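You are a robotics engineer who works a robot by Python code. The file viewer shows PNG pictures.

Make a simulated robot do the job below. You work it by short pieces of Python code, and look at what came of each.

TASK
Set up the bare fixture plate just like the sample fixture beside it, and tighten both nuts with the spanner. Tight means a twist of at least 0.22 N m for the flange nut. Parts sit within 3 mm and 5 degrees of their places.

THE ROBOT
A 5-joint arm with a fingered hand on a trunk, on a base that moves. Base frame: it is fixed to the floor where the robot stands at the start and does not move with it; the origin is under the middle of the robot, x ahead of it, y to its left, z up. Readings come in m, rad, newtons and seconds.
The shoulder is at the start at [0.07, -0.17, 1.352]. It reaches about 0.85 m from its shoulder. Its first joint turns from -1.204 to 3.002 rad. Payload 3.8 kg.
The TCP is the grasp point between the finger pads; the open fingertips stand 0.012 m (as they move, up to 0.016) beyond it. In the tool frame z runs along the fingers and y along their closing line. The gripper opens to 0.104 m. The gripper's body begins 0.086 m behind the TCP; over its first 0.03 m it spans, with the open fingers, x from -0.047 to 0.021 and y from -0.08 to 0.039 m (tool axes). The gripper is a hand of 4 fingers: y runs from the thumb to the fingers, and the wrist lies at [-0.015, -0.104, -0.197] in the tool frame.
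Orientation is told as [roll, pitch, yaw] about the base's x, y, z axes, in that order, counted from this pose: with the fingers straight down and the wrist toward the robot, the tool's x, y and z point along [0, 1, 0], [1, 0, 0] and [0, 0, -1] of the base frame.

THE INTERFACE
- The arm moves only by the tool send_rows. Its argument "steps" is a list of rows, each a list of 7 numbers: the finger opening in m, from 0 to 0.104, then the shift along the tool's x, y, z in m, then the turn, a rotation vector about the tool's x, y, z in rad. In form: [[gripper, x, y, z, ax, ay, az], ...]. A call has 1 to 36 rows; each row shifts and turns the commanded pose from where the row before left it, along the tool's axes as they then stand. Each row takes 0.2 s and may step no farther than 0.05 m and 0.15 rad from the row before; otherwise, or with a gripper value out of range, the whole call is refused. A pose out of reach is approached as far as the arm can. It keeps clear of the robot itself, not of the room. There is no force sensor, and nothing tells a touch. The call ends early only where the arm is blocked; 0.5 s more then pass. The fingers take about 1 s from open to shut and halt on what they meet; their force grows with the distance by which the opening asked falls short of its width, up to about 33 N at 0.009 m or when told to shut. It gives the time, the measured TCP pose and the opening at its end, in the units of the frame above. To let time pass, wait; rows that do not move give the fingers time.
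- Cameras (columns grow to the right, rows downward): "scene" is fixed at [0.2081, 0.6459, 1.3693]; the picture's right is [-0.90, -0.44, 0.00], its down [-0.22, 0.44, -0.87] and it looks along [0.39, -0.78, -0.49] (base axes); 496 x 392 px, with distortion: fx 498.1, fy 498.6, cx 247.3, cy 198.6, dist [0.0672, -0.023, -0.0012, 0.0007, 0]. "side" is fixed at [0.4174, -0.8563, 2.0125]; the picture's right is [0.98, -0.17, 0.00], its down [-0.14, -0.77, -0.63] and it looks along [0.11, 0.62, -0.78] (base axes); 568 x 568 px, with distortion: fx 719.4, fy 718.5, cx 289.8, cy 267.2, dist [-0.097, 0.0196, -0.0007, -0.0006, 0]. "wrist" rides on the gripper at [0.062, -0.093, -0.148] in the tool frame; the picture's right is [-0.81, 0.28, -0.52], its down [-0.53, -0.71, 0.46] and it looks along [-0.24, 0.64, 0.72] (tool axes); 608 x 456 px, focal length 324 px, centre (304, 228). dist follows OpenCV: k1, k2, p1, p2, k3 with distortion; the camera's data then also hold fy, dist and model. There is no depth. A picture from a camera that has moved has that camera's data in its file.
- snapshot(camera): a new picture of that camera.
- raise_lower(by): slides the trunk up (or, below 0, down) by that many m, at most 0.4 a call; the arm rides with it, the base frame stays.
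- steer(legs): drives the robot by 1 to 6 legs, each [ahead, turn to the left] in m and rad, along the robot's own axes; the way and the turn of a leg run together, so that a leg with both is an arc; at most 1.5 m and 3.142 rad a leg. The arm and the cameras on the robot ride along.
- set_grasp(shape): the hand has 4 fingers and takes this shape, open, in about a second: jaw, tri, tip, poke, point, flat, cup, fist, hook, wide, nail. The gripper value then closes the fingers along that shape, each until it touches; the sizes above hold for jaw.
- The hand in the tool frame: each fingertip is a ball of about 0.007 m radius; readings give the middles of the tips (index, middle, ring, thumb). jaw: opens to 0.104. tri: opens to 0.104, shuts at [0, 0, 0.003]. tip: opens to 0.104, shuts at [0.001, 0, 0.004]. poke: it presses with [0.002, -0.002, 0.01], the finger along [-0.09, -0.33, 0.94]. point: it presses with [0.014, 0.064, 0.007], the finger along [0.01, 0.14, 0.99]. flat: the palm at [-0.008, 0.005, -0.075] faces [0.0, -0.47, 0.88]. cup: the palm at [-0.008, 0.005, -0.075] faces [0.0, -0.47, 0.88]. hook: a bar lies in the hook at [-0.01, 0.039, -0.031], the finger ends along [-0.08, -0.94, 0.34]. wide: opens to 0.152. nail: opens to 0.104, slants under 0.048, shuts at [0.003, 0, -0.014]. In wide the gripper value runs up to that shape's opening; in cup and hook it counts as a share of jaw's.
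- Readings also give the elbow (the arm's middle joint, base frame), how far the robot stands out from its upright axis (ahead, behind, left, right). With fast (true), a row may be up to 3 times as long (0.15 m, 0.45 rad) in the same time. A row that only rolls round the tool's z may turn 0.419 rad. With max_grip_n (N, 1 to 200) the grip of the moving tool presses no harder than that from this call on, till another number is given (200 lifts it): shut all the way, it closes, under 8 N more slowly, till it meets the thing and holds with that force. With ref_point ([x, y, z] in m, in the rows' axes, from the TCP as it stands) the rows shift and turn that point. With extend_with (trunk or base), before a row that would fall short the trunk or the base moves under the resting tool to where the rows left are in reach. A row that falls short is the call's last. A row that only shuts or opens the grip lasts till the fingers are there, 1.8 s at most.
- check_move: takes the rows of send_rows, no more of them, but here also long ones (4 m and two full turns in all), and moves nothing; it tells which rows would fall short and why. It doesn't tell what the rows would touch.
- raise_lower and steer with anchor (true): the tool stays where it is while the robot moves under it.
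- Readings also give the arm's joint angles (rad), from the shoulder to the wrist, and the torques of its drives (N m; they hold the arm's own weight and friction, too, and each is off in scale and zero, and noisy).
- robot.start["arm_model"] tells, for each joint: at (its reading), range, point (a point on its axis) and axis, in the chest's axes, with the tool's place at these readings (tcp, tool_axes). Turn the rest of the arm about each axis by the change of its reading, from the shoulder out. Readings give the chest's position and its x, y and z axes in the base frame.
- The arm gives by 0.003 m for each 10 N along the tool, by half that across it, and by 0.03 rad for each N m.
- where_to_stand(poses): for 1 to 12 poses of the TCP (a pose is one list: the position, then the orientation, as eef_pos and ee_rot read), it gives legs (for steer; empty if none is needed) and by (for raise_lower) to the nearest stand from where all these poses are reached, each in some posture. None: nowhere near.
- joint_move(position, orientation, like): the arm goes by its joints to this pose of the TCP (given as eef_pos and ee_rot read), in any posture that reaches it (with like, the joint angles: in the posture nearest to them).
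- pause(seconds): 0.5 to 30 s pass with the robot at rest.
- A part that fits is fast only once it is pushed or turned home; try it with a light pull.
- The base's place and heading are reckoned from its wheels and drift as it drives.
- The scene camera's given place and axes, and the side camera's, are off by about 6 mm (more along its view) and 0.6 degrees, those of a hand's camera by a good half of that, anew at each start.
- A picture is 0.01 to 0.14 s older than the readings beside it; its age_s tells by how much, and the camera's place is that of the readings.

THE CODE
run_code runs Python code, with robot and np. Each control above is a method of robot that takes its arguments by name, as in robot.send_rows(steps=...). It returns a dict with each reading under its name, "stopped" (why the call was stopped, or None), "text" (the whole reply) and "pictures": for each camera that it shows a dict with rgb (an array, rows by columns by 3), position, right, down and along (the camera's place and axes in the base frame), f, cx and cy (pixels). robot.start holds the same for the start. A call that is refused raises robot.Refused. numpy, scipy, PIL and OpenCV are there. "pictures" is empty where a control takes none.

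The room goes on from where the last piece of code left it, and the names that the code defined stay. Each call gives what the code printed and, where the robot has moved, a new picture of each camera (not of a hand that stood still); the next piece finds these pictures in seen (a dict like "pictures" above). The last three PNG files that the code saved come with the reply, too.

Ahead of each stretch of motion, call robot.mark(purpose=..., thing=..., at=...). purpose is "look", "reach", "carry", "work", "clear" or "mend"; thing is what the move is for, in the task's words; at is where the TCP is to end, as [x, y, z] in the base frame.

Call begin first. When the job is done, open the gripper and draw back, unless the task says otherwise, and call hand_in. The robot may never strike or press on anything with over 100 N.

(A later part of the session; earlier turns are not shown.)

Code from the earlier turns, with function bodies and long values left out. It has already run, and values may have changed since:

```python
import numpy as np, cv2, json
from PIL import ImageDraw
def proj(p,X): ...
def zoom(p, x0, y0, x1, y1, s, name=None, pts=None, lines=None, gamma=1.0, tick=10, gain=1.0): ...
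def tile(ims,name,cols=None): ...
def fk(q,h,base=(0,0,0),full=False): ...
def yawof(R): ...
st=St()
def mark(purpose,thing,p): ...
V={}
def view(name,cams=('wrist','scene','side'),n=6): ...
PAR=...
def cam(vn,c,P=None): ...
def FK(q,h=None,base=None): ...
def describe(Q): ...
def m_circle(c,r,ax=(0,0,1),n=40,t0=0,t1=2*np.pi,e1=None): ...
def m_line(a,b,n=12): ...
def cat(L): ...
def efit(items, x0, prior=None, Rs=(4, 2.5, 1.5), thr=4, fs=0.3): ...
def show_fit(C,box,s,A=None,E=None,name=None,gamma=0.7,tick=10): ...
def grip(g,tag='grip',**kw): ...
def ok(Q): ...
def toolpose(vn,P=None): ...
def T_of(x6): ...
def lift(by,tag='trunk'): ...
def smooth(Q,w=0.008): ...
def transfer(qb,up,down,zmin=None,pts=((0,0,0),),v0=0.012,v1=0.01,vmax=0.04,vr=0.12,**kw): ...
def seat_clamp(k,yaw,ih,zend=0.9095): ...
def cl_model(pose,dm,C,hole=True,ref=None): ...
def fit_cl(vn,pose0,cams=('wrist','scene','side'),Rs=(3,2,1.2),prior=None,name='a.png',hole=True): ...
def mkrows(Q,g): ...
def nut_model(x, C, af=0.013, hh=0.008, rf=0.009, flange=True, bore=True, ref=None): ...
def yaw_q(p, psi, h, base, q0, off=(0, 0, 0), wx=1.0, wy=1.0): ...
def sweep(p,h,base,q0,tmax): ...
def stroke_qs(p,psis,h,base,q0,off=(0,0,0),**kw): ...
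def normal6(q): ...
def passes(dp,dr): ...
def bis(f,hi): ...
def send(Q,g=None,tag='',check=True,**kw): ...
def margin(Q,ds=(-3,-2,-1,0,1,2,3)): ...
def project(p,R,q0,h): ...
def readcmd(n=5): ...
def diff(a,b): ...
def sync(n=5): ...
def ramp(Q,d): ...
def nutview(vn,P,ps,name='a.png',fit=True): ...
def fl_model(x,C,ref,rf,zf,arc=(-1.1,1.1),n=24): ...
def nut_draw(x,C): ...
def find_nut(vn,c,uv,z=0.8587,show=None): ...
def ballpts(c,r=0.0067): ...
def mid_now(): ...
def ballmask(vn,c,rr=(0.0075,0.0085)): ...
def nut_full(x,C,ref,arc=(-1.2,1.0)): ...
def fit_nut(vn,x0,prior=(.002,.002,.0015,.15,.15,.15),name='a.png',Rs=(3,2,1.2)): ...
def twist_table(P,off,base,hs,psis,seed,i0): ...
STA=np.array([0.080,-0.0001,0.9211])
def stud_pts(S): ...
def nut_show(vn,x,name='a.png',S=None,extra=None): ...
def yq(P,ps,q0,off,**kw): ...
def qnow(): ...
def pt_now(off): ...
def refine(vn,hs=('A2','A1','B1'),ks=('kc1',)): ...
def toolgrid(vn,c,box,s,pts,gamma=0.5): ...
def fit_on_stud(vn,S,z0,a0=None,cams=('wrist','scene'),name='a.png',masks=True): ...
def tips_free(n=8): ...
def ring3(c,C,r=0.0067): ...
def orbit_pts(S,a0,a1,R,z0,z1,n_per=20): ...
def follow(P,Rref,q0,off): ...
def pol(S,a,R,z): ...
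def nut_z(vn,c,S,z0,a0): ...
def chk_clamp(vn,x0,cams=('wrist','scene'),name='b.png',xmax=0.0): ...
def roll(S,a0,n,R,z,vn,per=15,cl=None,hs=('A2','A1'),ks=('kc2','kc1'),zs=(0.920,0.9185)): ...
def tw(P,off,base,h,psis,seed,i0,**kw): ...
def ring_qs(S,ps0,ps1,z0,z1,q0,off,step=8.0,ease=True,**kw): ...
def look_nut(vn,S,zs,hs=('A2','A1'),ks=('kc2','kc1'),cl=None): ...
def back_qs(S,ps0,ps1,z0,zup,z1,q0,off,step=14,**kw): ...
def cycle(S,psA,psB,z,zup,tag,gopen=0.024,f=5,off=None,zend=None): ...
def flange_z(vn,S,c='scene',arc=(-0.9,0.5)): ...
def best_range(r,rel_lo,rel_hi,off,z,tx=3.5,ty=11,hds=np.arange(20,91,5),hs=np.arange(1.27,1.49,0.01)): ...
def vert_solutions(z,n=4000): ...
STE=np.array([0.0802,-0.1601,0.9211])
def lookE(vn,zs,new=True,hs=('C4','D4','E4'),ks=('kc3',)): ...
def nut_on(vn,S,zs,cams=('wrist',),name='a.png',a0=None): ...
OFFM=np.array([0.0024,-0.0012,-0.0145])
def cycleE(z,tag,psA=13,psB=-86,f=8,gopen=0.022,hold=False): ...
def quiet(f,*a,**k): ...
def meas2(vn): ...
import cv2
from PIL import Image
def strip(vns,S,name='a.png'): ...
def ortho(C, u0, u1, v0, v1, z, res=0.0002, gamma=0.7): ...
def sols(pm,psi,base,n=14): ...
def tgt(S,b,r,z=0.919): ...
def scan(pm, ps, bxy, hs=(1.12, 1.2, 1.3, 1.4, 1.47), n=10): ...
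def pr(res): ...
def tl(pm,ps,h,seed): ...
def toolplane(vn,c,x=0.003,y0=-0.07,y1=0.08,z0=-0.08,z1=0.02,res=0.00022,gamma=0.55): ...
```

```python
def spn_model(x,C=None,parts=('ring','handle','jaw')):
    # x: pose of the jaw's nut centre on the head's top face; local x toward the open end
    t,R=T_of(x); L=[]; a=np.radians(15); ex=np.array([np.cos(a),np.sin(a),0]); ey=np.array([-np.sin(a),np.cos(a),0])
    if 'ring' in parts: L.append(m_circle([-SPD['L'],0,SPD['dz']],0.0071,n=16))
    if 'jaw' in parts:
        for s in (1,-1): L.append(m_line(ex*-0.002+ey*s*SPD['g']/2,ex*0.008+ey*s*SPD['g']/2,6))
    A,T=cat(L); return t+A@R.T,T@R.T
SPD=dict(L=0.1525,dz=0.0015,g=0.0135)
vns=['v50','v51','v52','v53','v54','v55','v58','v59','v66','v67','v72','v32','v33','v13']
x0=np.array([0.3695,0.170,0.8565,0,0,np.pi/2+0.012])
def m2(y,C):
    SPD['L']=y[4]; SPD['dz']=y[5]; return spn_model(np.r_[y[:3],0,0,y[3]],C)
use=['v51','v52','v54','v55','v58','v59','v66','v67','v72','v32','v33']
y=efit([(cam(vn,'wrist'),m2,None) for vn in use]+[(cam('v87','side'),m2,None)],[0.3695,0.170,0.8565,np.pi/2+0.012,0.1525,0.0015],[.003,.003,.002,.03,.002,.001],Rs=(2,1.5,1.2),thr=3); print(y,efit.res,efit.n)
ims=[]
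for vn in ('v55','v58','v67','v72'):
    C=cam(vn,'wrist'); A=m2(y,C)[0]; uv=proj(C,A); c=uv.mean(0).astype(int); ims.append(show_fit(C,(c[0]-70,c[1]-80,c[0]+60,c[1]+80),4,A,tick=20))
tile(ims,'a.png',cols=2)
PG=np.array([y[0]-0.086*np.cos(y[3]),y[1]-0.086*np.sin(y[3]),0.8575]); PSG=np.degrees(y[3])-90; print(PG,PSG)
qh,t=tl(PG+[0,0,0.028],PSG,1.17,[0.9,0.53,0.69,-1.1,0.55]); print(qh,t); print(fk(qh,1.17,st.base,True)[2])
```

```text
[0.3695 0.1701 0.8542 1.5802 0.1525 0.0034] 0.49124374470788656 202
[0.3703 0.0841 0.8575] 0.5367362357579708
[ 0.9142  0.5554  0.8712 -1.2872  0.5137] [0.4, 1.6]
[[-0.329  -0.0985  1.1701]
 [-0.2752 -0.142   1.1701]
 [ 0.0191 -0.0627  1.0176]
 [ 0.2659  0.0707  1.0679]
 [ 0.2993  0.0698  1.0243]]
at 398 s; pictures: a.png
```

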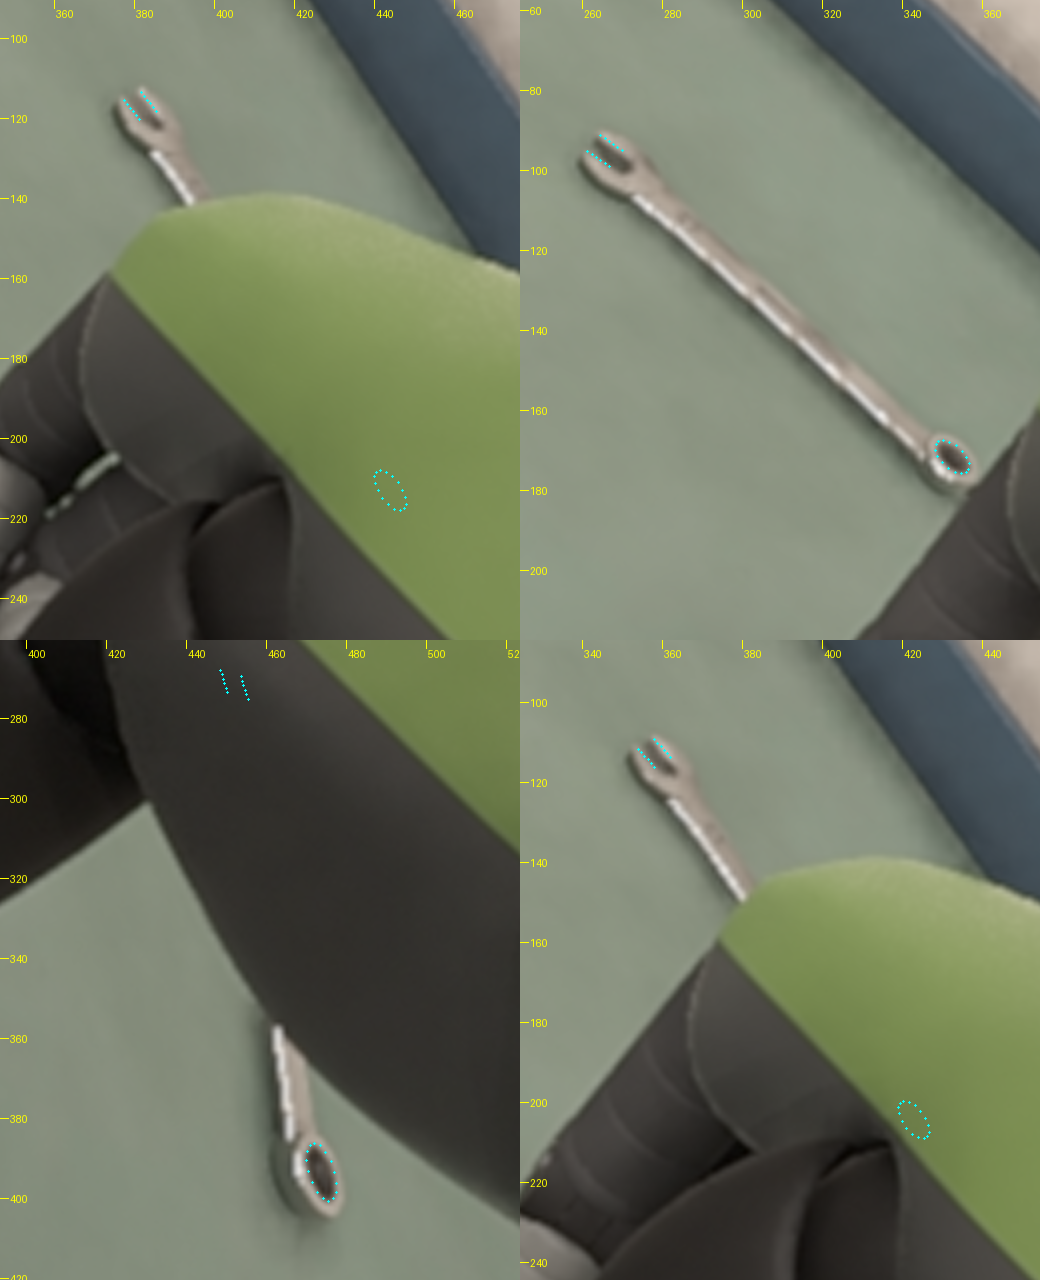

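```python
for h in (1.17,1.19,1.21,1.22,1.23,1.25):
    q,t=tl(PG,PSG,h,[0.9,0.53,0.69,-1.1,0.55]); print(h,q.round(2),t,fk(q,h,st.base,True)[2][2].round(3))
HP=1.215
qh,t=tl(PG+[0,0,0.03],PSG,HP,[0.9,0.53,0.69,-1.1,0.55]); qh=qh-PAR['qoff']
Q=transfer(qh,0.05,0,zmin=0.97,v0=0.015,v1=0.03,vmax=0.045,vr=0.13); print(len(Q)); describe(Q[::2]); print(ok(Q)); margin(Q)
print(np.array([fk(q,st.h,st.base,True)[2][2] for q in Q[::3]]).round(2))
```

```text
1.17 [ 0.89  0.55  0.82 -1.21  0.53] [0.3, 1.3] [ 0.015 -0.063  1.011]
1.19 [ 0.88  0.54  0.77 -1.15  0.54] [0.3, 0.9] [ 0.013 -0.062  1.027]
1.21 [ 0.88  0.53  0.71 -1.09  0.55] [0.1, 0.4] [ 0.012 -0.06   1.045]
1.22 [ 0.88  0.53  0.67 -1.05  0.56] [0.0, 0.1] [ 0.011 -0.059  1.055]
1.23 [ 0.88  0.52  0.63 -1.01  0.56] [-0.1, -0.2] [ 0.011 -0.057  1.066]
1.25 [ 0.9   0.51  0.53 -0.92  0.56] [-0.2, -1.0] [ 0.012 -0.052  1.089]
17
[-0.09  0.52  1.51 -1.91  2.32] [ 0.078 -0.162  0.915] yaw -86 tilt 3.9
[-0.13  0.58  1.69 -1.99  2.29] [ 0.086 -0.157  0.959] yaw -82 tilt 5.8
[-0.    0.6   1.62 -1.93  2.03] [ 0.134 -0.12   0.981] yaw -70 tilt 1.9
[ 0.14  0.61  1.52 -1.85  1.76] [ 0.18  -0.085  1.003] yaw -59 tilt 1.5
[ 0.29  0.61  1.41 -1.74  1.5 ] [ 0.225 -0.049  1.026] yaw -46 tilt 3.9
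[ 0.45  0.6   1.27 -1.61  1.24] [ 0.268 -0.013  1.05 ] yaw -34 tilt 5.0
[ 0.61  0.58  1.1  -1.47  0.98] [0.309 0.023 1.077] yaw -21 tilt 4.7
[ 0.77  0.56  0.92 -1.29  0.71] [0.348 0.058 1.106] yaw -8 tilt 2.5
[ 0.88  0.54  0.78 -1.17  0.54] [0.372 0.081 1.126] yaw 1 tilt 1.0
every row is in reach
margin  -3:ok -2:ok -1:ok 0:ok 1:ok 2:ok 3:ok
[[-0.14 -0.25  1.17]
 [-0.12 -0.25  1.18]
 [-0.08 -0.21  1.2 ]
 [-0.04 -0.16  1.22]
 [-0.01 -0.11  1.25]
 [ 0.01 -0.07  1.3 ]]
at 398 s; pictures: scene, wrist, side
```

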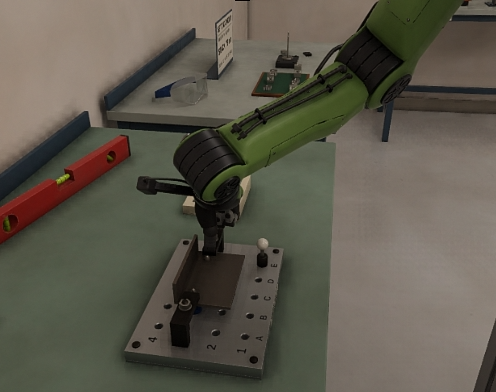

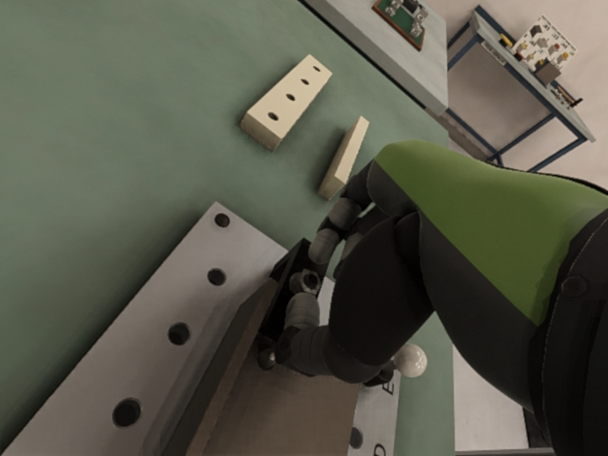

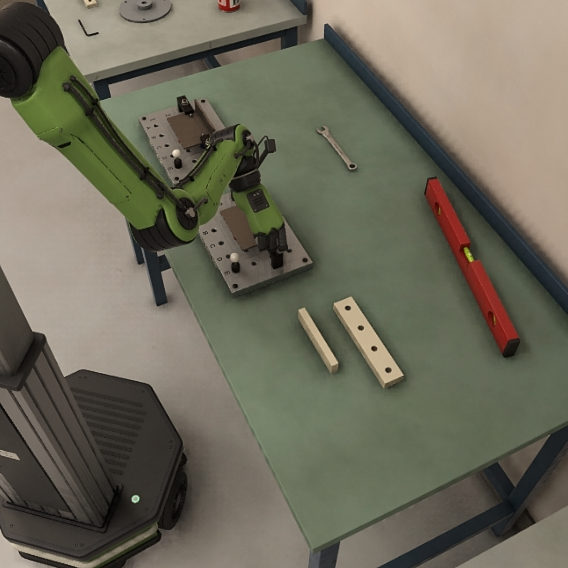

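```python
mark('reach','spanner',PG-[0,0,0.0145])
g=np.r_[[0.022]*2,[0.028]*(len(Q)-2)]
send(Q,g,'to the spanner',max_grip_n=5)
view('v106'); lift(HP-st.h); view('v107'); print(mid_now(),st.r['fingertips'])
```

```text
[to the spanner] t=402.3 stop=None eef=[0.7503, 0.4184, 1.1292] open=0.0273 dq=[ 0.0097  0.0012 -0.0049 -0.0071 -0.0035] chest=[0.0161, 0.0051, 1.4674] odo=[0.0198, 0.0046, 1.198]
   reached-planned mm [ 0.7 -0.1  3.4]
[trunk] t=405.9 stop=None eef=[0.75, 0.4176, 0.8764] open=0.0273 dq=[ 0.0057  0.0012 -0.0049 -0.0011 -0.0005] chest=[0.0159, 0.0049, 1.2175] odo=[0.0198, 0.0046, 1.198]
[-0.667, 0.273]
sync: reported-projected [ 0.4  0.1 -0.1 -0.6  0.4 -0.5] projected-read [ 0.1  1.  -2.1  1.   1.3  2. ]
(array([0.3724, 0.084 , 0.8913]), array([[0.3943, 0.0841, 0.8903],
       [0.3506, 0.0838, 0.8922]])) [[0.0027, 0.0218, -0.013], [-0.008, -0.0028, -0.0477], [-0.0255, -0.0069, -0.0558], [0.0026, -0.0219, -0.015]]
at 406 s; pictures: scene, wrist, side
```

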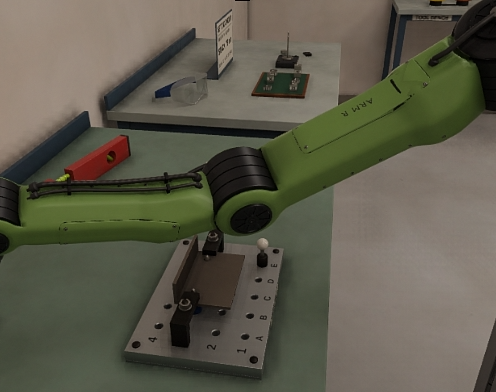

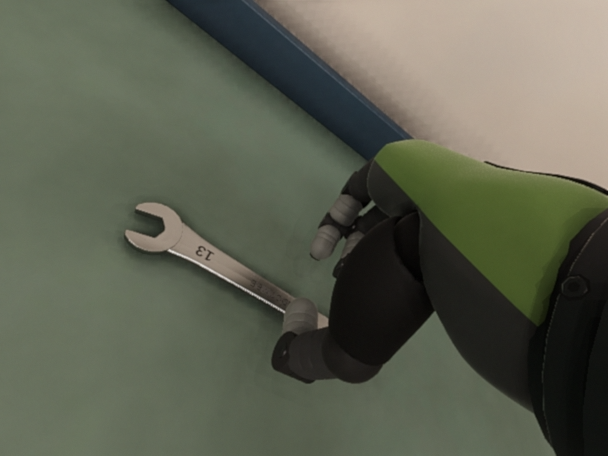

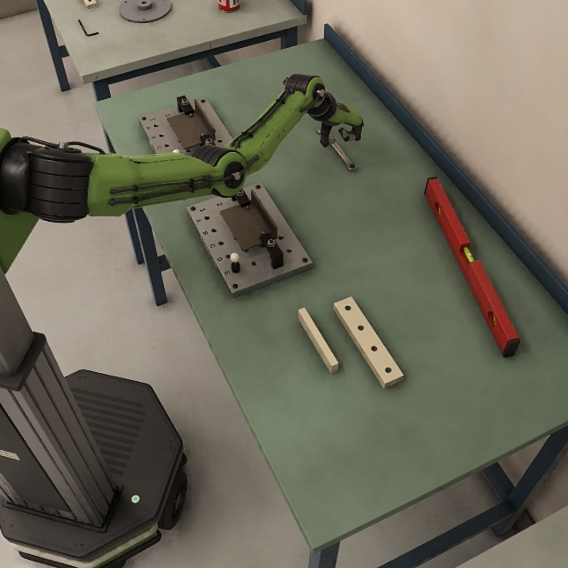

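```python
tile([ortho(cam('v107','wrist'),0.348,0.392,0.06,0.19,0.8565,0.0001,gamma=.8),ortho(cam('v106','wrist'),0.348,0.392,0.06,0.19,0.8565,0.0001,gamma=.8)],'a.png',cols=1)
for vn in ('v106','v107'):
    print(vn,'E',flange_z(vn,STE),nut_z(vn,'scene',STE,0.9185,48),'A',flange_z(vn,STA),nut_z(vn,'scene',STA,0.9183,50))
```

```text
v106 E 918.65 (np.float64(0.9178), np.float64(46.0), np.float64(0.28)) A 918.72 (np.float64(0.918), np.float64(48.2), np.float64(0.25))
v107 E 918.59 (np.float64(0.9177), np.float64(45.3), np.float64(0.28)) A 918.68 (np.float64(0.918), np.float64(48.7), np.float64(0.25))
at 406 s; pictures: a.png
```

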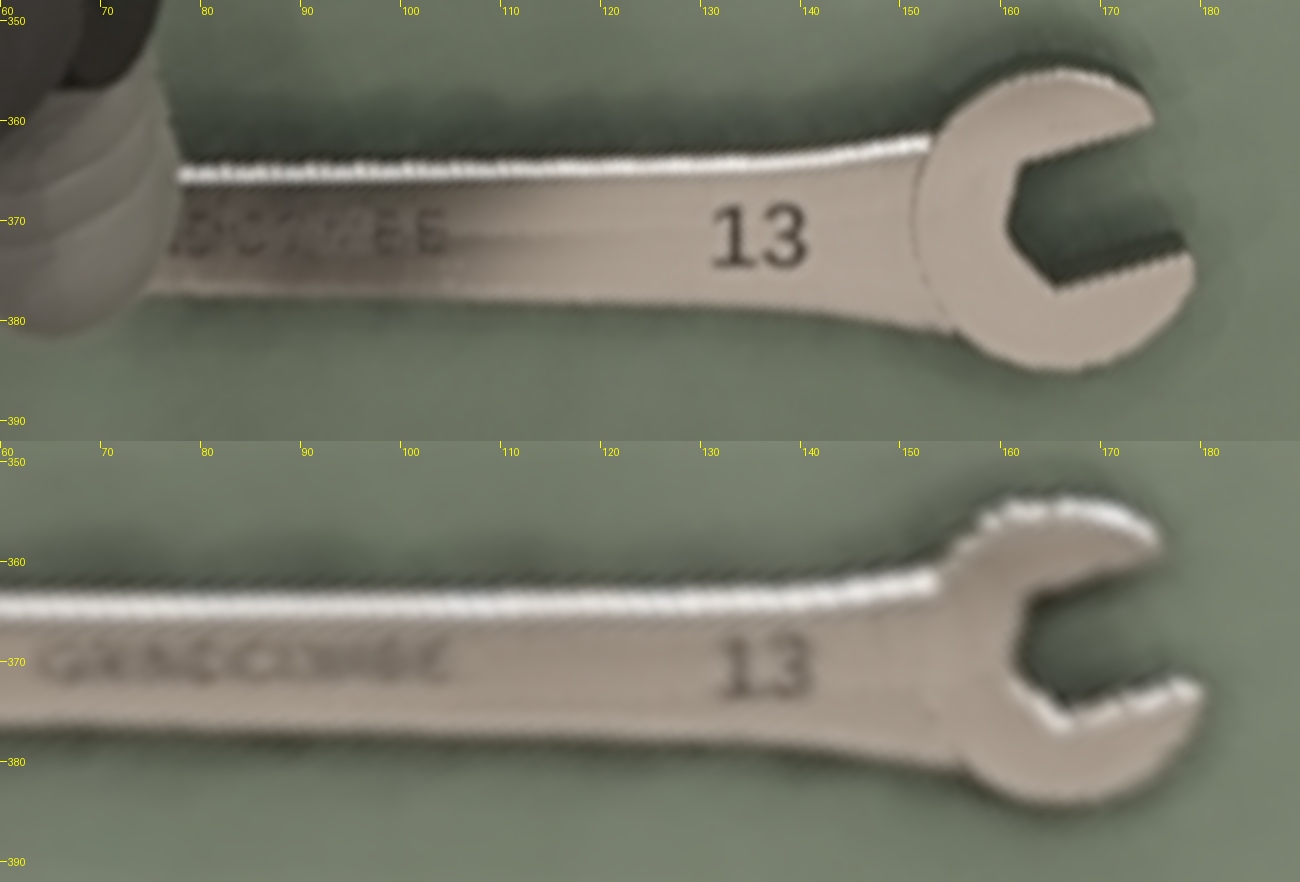

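```python
SH=dict(Ro=0.0148,cx=-0.0018,g=0.0135,ap=0.0076,tip=0.0100,ang=np.radians(15),ry=1.0)
def head_model(x,S=None,handle=True,far_only=False):
    S=S or SH; t,R=T_of(x); a=S['ang']; ex=np.array([np.cos(a),np.sin(a),0]); ey=np.array([-np.sin(a),np.cos(a),0]); g=S['g']/2; L=[]
    sh=-S['ap']+g*np.tan(np.radians(30))
    for s in (1,-1):
        L.append(m_line(ex*(sh+0.001)+ey*s*g,ex*0.0088+ey*s*g,12))
        A=-S['ap']*ex; B=ex*sh+ey*s*g; L.append(m_line(A+(B-A)*.2,A+(B-A)*.8,5))
    for t0,t1 in ((45,118),(-150,-45)):
        th=np.radians(np.linspace(t0,t1,int(abs(t1-t0)/6))); P=S['cx']*ex+S['Ro']*(np.outer(np.cos(th),ex)+S['ry']*np.outer(np.sin(th),ey)); T=-np.outer(np.sin(th),ex)+S['ry']*np.outer(np.cos(th),ey); L.append((P,T))
    if handle:
        xs=np.linspace(-0.068,-0.034,18)
        for s,key in ((-1,'hf'),(1,'hn')):
            P=np.c_[xs,s*(S[key]+S['tap']*(xs+0.05)),np.full(len(xs),S['hz'+key[1]])]; L.append((P,np.tile([1.,0,0],(len(xs),1))))
    A,T=cat(L); return t+A@R.T,T@R.T
SH.update(hf=0.007,hn=0.007,tap=0.015,hzf=-0.0012,hzn=-0.0025)
keys=['Ro','cx','g','ap','ry','ang']
def mh(y,C):
    S=dict(SH); S.update(dict(zip(keys,y[3:]))); return head_model(np.r_[y[:3],0,0,np.pi/2+0.009],S,handle=False)
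y=efit([(cam('v107','wrist'),mh,None)],np.r_[0.3695,0.168,0.8565,[SH[k] for k in keys]],[.002,.002,1e-6,.001,.002,.001,1e-6,.1,.1],Rs=(2.5,1.5,1.2),thr=3); print(y,efit.res,efit.n,np.degrees(y[-1]))
SH.update(dict(zip(keys,y[3:])))
for vn in ('v107','v106'):
    w=efit([(cam(vn,'wrist'),lambda x,C:head_model(np.r_[x[:2],0.8565,0,0,x[2]],handle=False),None)],[0.3695,0.168,np.pi/2+0.009],[.002,.002,.05],Rs=(2,1.5,1.2),thr=3); print(vn,w,efit.res,cam(vn,'wrist')['position'])
w=efit([(cam(vn,'wrist'),lambda x,C:head_model(np.r_[x[:3],0,0,x[3]],handle=False),None) for vn in ('v107','v106')],[0.3695,0.168,0.8565,np.pi/2+0.009],[.002,.002,.003,.05],Rs=(2,1.5,1.2),thr=3); print(w,efit.res)
C=cam('v107','wrist'); show_fit(C,(115,190,300,320),7,head_model(np.r_[y[:3],0,0,np.pi/2+0.009])[0],name='a.png',gamma=.8)
```

```text
[ 0.3695  0.1674  0.8565  0.0149 -0.0016  0.0132  0.0076  0.9976  0.2648] 0.0661155992139972 72 15.1707664750779
v107 [0.3695 0.1674 1.5798] 0.06712767032513722 [0.2788 0.1443 1.0238]
v106 [0.3683 0.1681 1.6024] 0.279811306961569 [0.279  0.1447 1.2756]
[0.3683 0.1672 0.8587 1.5776] 0.22270273863323
at 406 s; pictures: a.png
```

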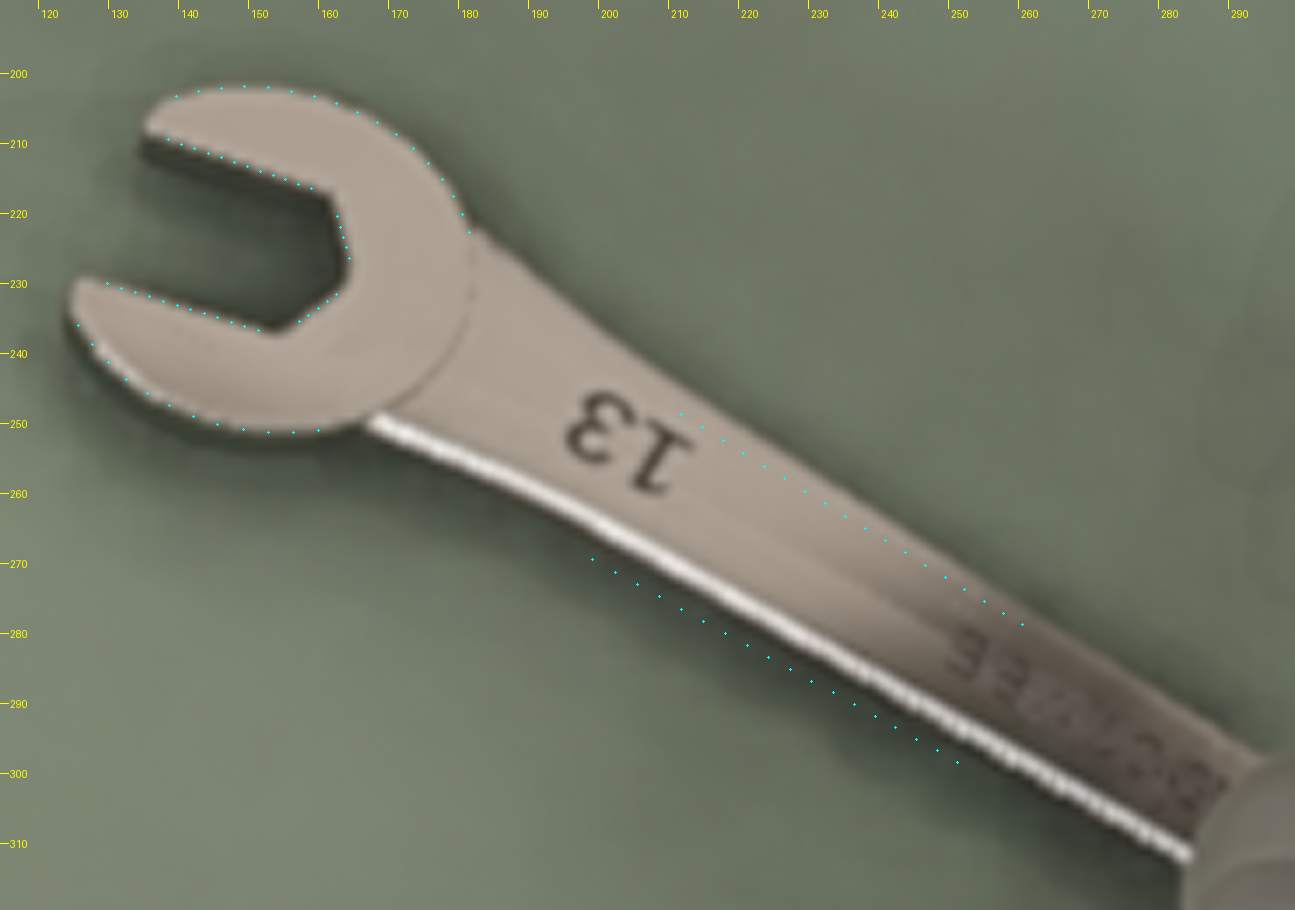

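```python
SP0=np.r_[0.3695,0.1674,0.8565,0,0,np.pi/2+0.009]
PG=np.array([0.3708,0.0814,0.8570]); PSG=0.5
p0=FK(st.q)[0]+FK(st.q)[1]@OFFM; print(p0)
Q=[];q=st.q
for s,sx in ((0.15,0.3),(0.4,0.7),(0.65,1),(0.82,1),(0.93,1),(1,1)):
    q=yq(np.r_[p0[:2]+(PG[:2]-p0[:2])*sx,p0[2]+(PG[2]-p0[2])*s],PSG,q,OFFM); Q.append(q)
Q=np.array(Q); describe(Q); margin(Q)
send(Q,tag='down to the spanner'); view('v108'); print(mid_now(),st.r['fingertips'],st.r['joint torques'])
def fit_head(vn,x0,prior=(.003,.003,.003,1e-6,1e-6,.05),name='a.png',Rs=(4,2.5,1.5,1.2),cams=('wrist',)):
    y=efit([(cam(vn,c),lambda x,C:head_model(x,handle=False),None) for c in cams],x0,list(prior),Rs=Rs,thr=3); print(vn,'head',y[:3].round(4),np.degrees(y[3:]).round(2),'res %.2f n %d'%(efit.res,efit.n))
    C=cam(vn,'wrist'); u,w=proj(C,y[:3])[0].astype(int); show_fit(C,(u-60,w-60,u+180,w+110),5,head_model(y,handle=False)[0],name=name,gamma=.8); return y
y8=fit_head('v108',SP0,prior=(.003,.003,1e-6,1e-6,1e-6,.05))
```

```text
[0.3705 0.0844 0.8896]
[ 0.88  0.54  0.77 -1.15  0.54] [0.372 0.081 0.87 ] yaw 1 tilt 1.0
[ 0.88  0.54  0.75 -1.13  0.55] [0.372 0.08  0.862] yaw 1 tilt 0.9
[ 0.87  0.53  0.72 -1.1   0.55] [0.372 0.079 0.854] yaw 1 tilt 0.8
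[ 0.87  0.53  0.7  -1.08  0.55] [0.372 0.079 0.848] yaw 1 tilt 0.6
[ 0.87  0.53  0.69 -1.07  0.55] [0.372 0.079 0.845] yaw 1 tilt 0.5
[ 0.87  0.53  0.68 -1.06  0.56] [0.372 0.079 0.843] yaw 1 tilt 0.5
margin  -3:ok -2:ok -1:ok 0:ok 1:ok 2:ok 3:ok
[down to the spanner] t=407.4 stop=None eef=[0.7509, 0.4139, 0.8447] open=0.0276 dq=[ 0.0076  0.0013 -0.0063 -0.0009 -0.0078] chest=[0.0161, 0.0051, 1.2174] odo=[0.0198, 0.0046, 1.198]
   reached-planned mm [ 1.2 -0.3  2.2]
(array([0.3726, 0.0808, 0.859 ]), array([[0.394 , 0.0805, 0.8583],
       [0.3513, 0.0811, 0.8596]])) [[0.0015, 0.0208, -0.0136], [-0.008, -0.0028, -0.0477], [-0.0255, -0.0069, -0.0558], [0.0026, -0.0219, -0.015]] [14.96, 5.8, 0.05, 5.53, 0.07, 0.48, 0.07]
v108 head [0.3689 0.1674 0.8565] [-0.    0.   90.67] res 0.10 n 69
at 407 s; pictures: scene, wrist, side, a.png
```

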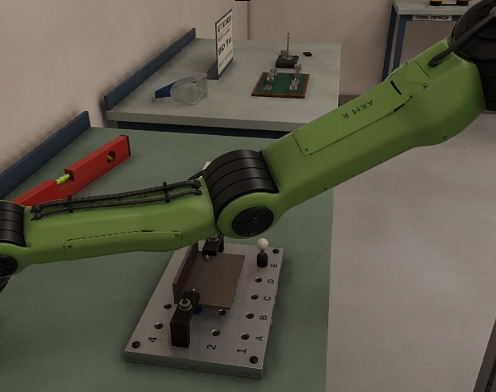

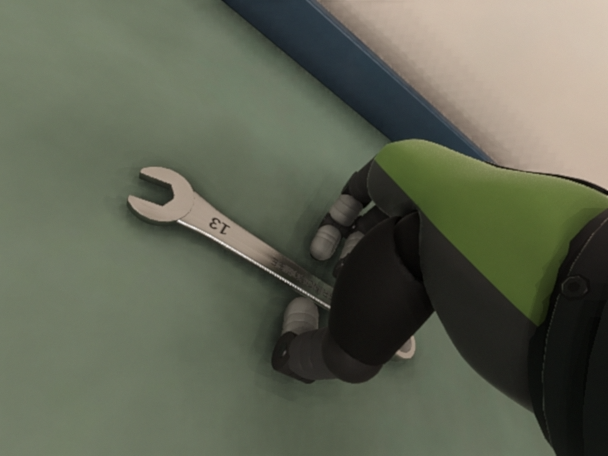

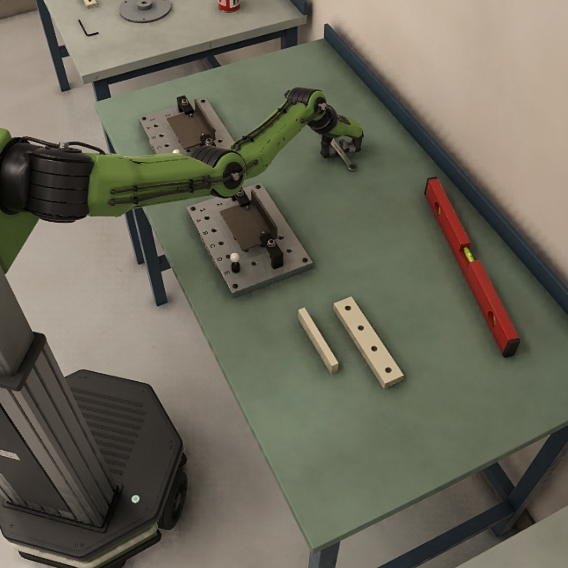

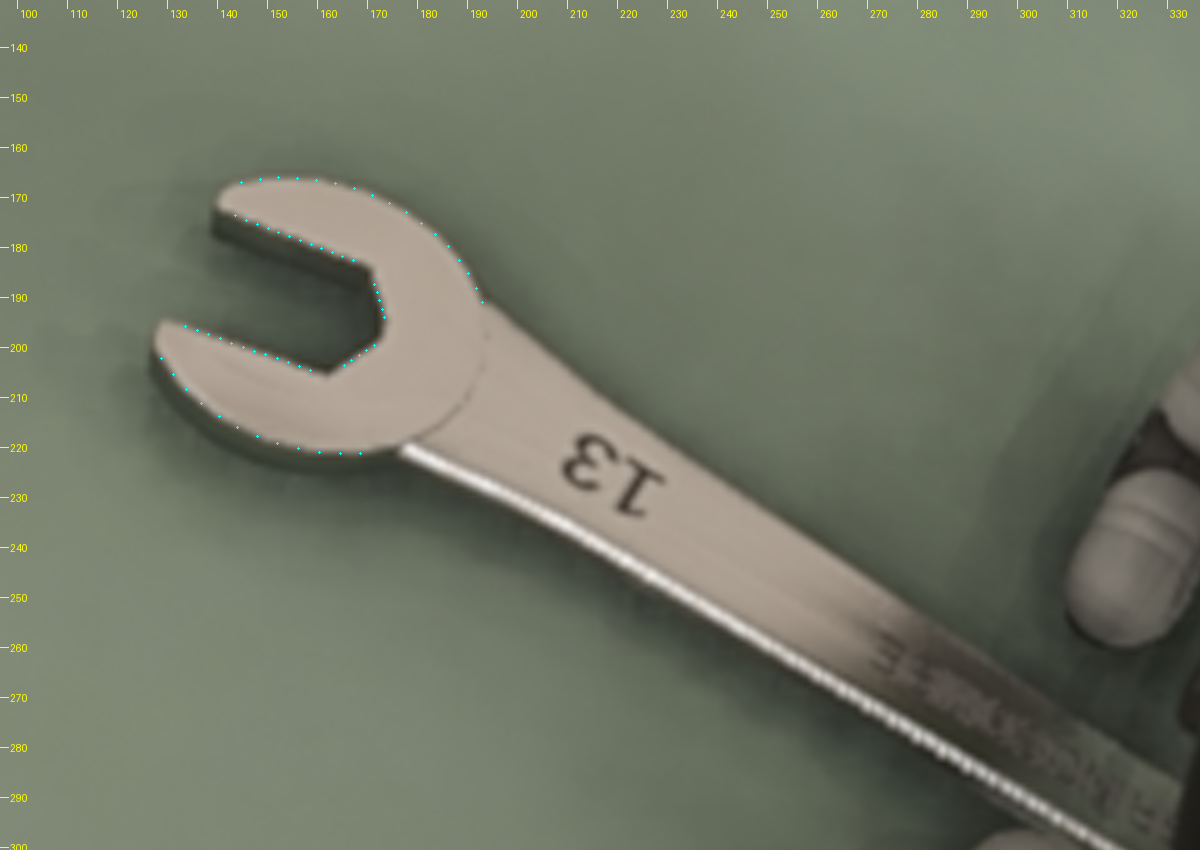

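```python
w=efit([(cam(vn,'wrist'),lambda x,C:head_model(np.r_[x[:3],0,0,x[3]],handle=False),None) for vn in ('v107','v108')],[0.3695,0.1674,0.8565,np.pi/2+0.009],[.002,.002,.003,.05],Rs=(2,1.5,1.2),thr=3); print(w,efit.res)
q=yq(PG+[-0.0015,0,-0.0022],PSG,st.q,OFFM); send([q],tag='nails on the bench'); view('v109'); print(mid_now(),st.r['fingertips'],st.r['joint torques'],V['v107']['r']['joint torques'])
y9=fit_head('v109',SP0,prior=(.003,.003,1e-6,1e-6,1e-6,.05))
```

```text
[0.3705 0.1677 0.8544 1.5819] 0.2510049978559367
[nails on the bench] t=407.8 stop=None eef=[0.75, 0.415, 0.8429] open=0.0278 dq=[ 0.0135  0.0024 -0.0138  0.0039 -0.008 ] chest=[0.0157, 0.0048, 1.2175] odo=[0.0198, 0.0046, 1.198]
   reached-planned mm [ 2.8 -0.2  3.8]
(array([0.3726, 0.0812, 0.8587]), array([[0.3938, 0.0813, 0.8584],
       [0.3513, 0.0811, 0.859 ]])) [[0.0023, 0.0206, -0.0142], [-0.008, -0.0028, -0.0477], [-0.0255, -0.0069, -0.0558], [0.0026, -0.0219, -0.015]] [13.6, 4.95, -0.06, 3.82, 0.07, 0.18, 0.06] [15.49, 5.82, 0.12, 5.69, 0.09, 0.69, 0.13]
v109 head [0.3696 0.1675 0.8565] [-0.    0.   90.35] res 0.06 n 69
at 408 s; pictures: scene, wrist, side, a.png
```

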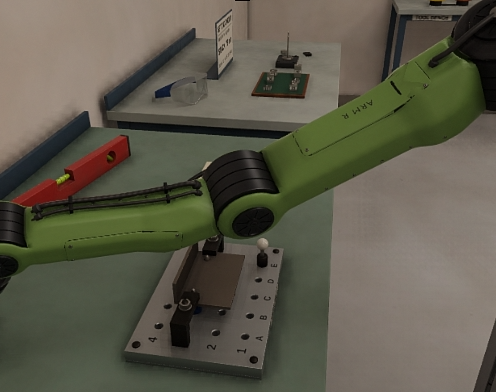

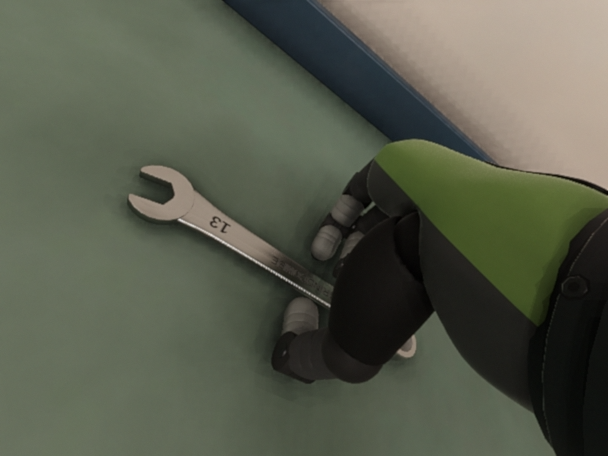

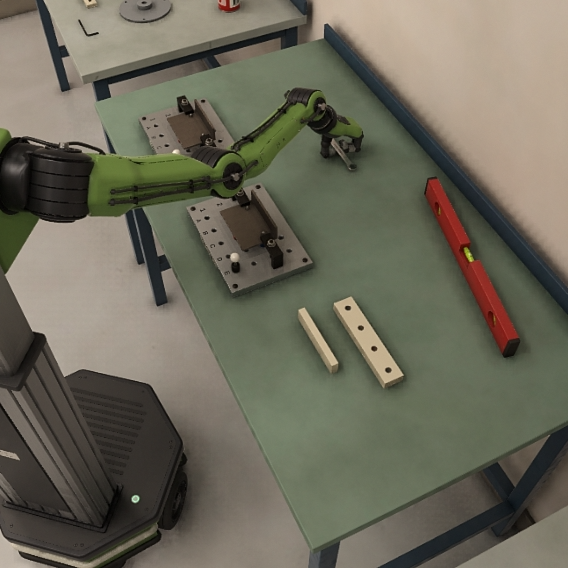

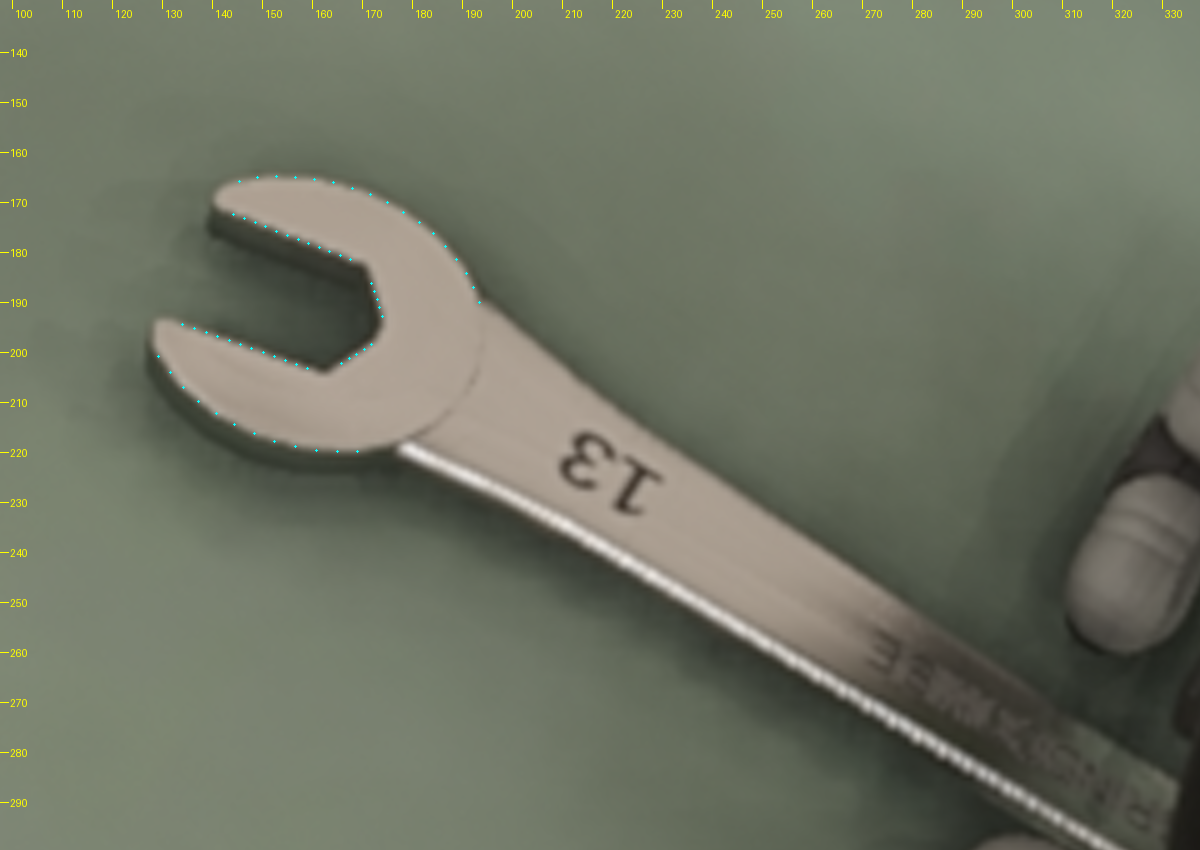

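```python
grip(0,'pinch the spanner',max_grip_n=6); view('v110'); print(st.r['joint torques'])
y10=fit_head('v110',y9,prior=(.003,.003,.003,1e-6,1e-6,.05),Rs=(8,4,2.5,1.5,1.2))
tile([zoom(cam(vn,'wrist'),270,210,430,380,4,gamma=.6,tick=20) for vn in ('v109','v110')],'b.png')
```

```text
[pinch the spanner] t=408.5 stop=None eef=[0.7498, 0.4151, 0.8428] open=0.0174 dq=[ 0.0135  0.0024 -0.0158  0.0039 -0.008 ] chest=[0.0156, 0.0047, 1.2175] odo=[0.0198, 0.0046, 1.198]
[[0.0029, 0.0146, -0.0143], [-0.008, -0.0028, -0.0477], [-0.0255, -0.0069, -0.0558], [0.0032, -0.0168, -0.0154]]
[13.94, 5.4, -0.04, 3.91, 0.08, 0.12, 0.03]
v110 head [0.3699 0.167  0.8555] [-0.    0.   90.44] res 0.09 n 69
at 409 s; pictures: scene, wrist, side, a.png, b.png
```

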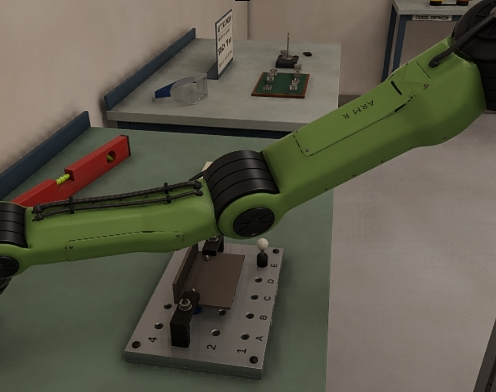

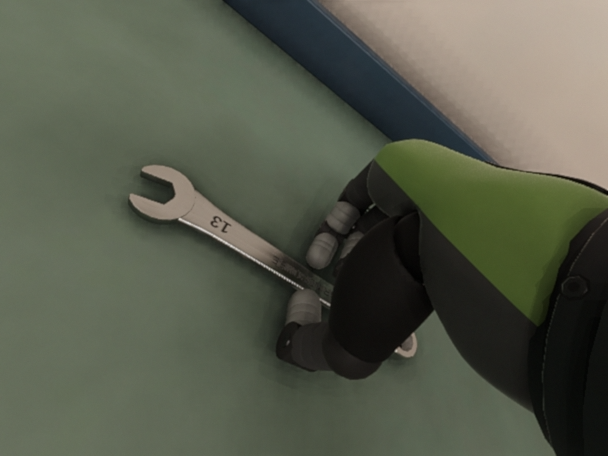

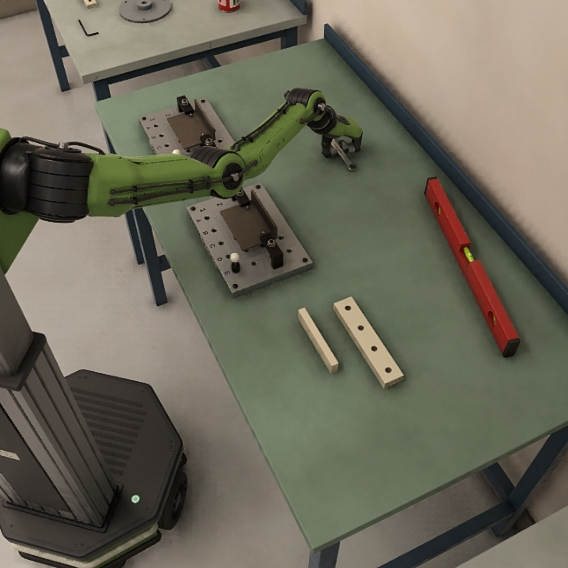

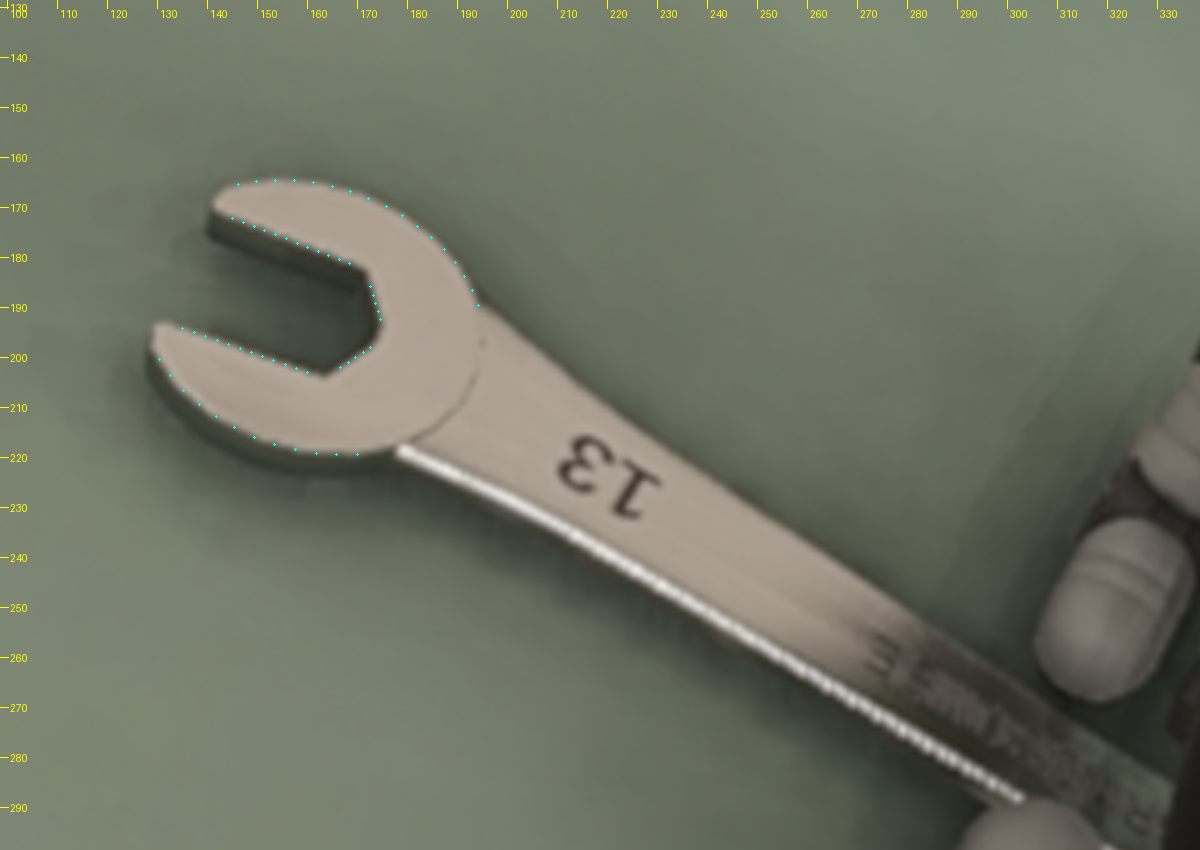

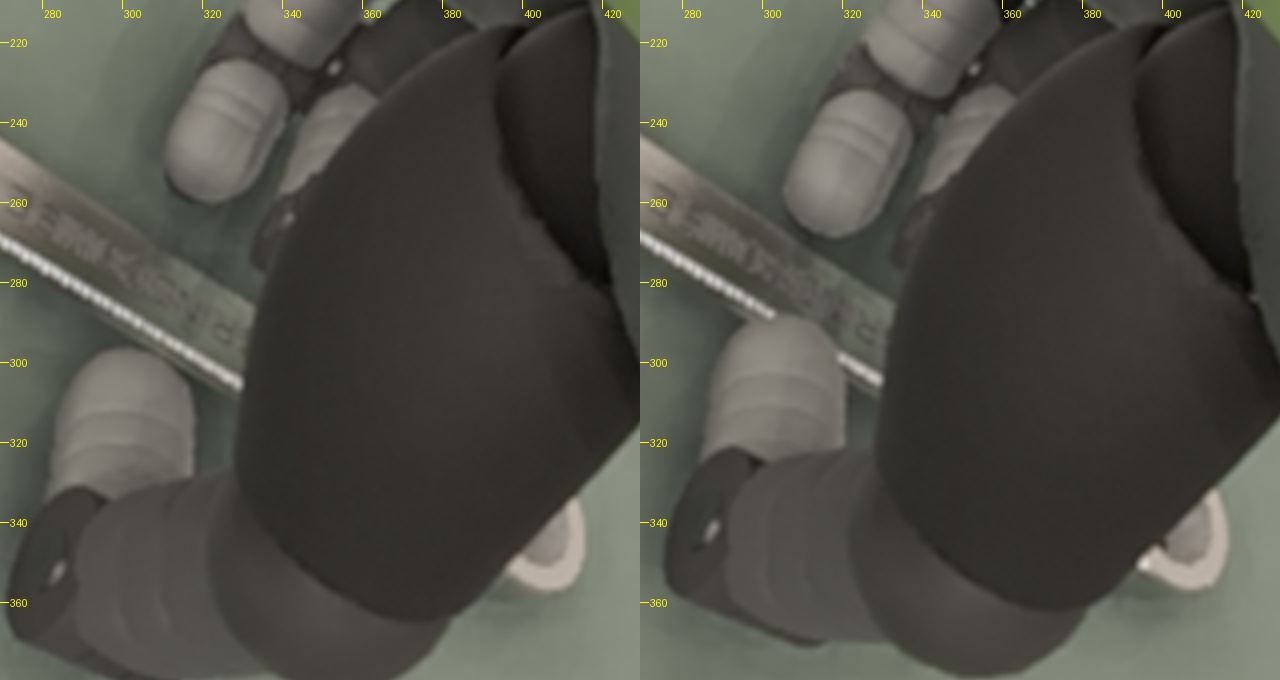

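```python
q=yq(PG+[-0.0015,0,-0.0007],PSG,st.q,OFFM); send([q,q,q],0,tag='close on the handle',max_grip_n=12); view('v111'); print(st.r['joint torques'],st.r['fingertips'],mid_now())
y11=fit_head('v111',y9,prior=(.003,.003,.003,1e-6,1e-6,.05),Rs=(8,4,2.5,1.5,1.2))
tile([zoom(cam(vn,'wrist'),270,210,430,380,4,gamma=.6,tick=20) for vn in ('v110','v111')],'b.png')
```

```text
[close on the handle] t=409.5 stop=None eef=[0.7497, 0.4142, 0.8423] open=0.0076 dq=[ 0.0118  0.0018 -0.014   0.002  -0.0075] chest=[0.0157, 0.0046, 1.2175] odo=[0.0198, 0.0046, 1.198]
   reached-planned mm [ 1.8 -0.6  2.3]
[14.22, 5.39, 0.06, 3.79, 0.07, 0.17, 0.0] [[0.0037, 0.0092, -0.014], [-0.0081, -0.0029, -0.0524], [-0.0247, -0.0072, -0.0589], [0.0028, -0.0141, -0.0155]] (array([0.3699, 0.0816, 0.8588]), array([[0.3815, 0.0822, 0.8581],
       [0.3582, 0.0811, 0.8596]]))
v111 head [0.3696 0.1674 0.8559] [-0.   -0.   90.59] res 0.08 n 69
at 410 s; pictures: scene, wrist, side, a.png, b.png
```

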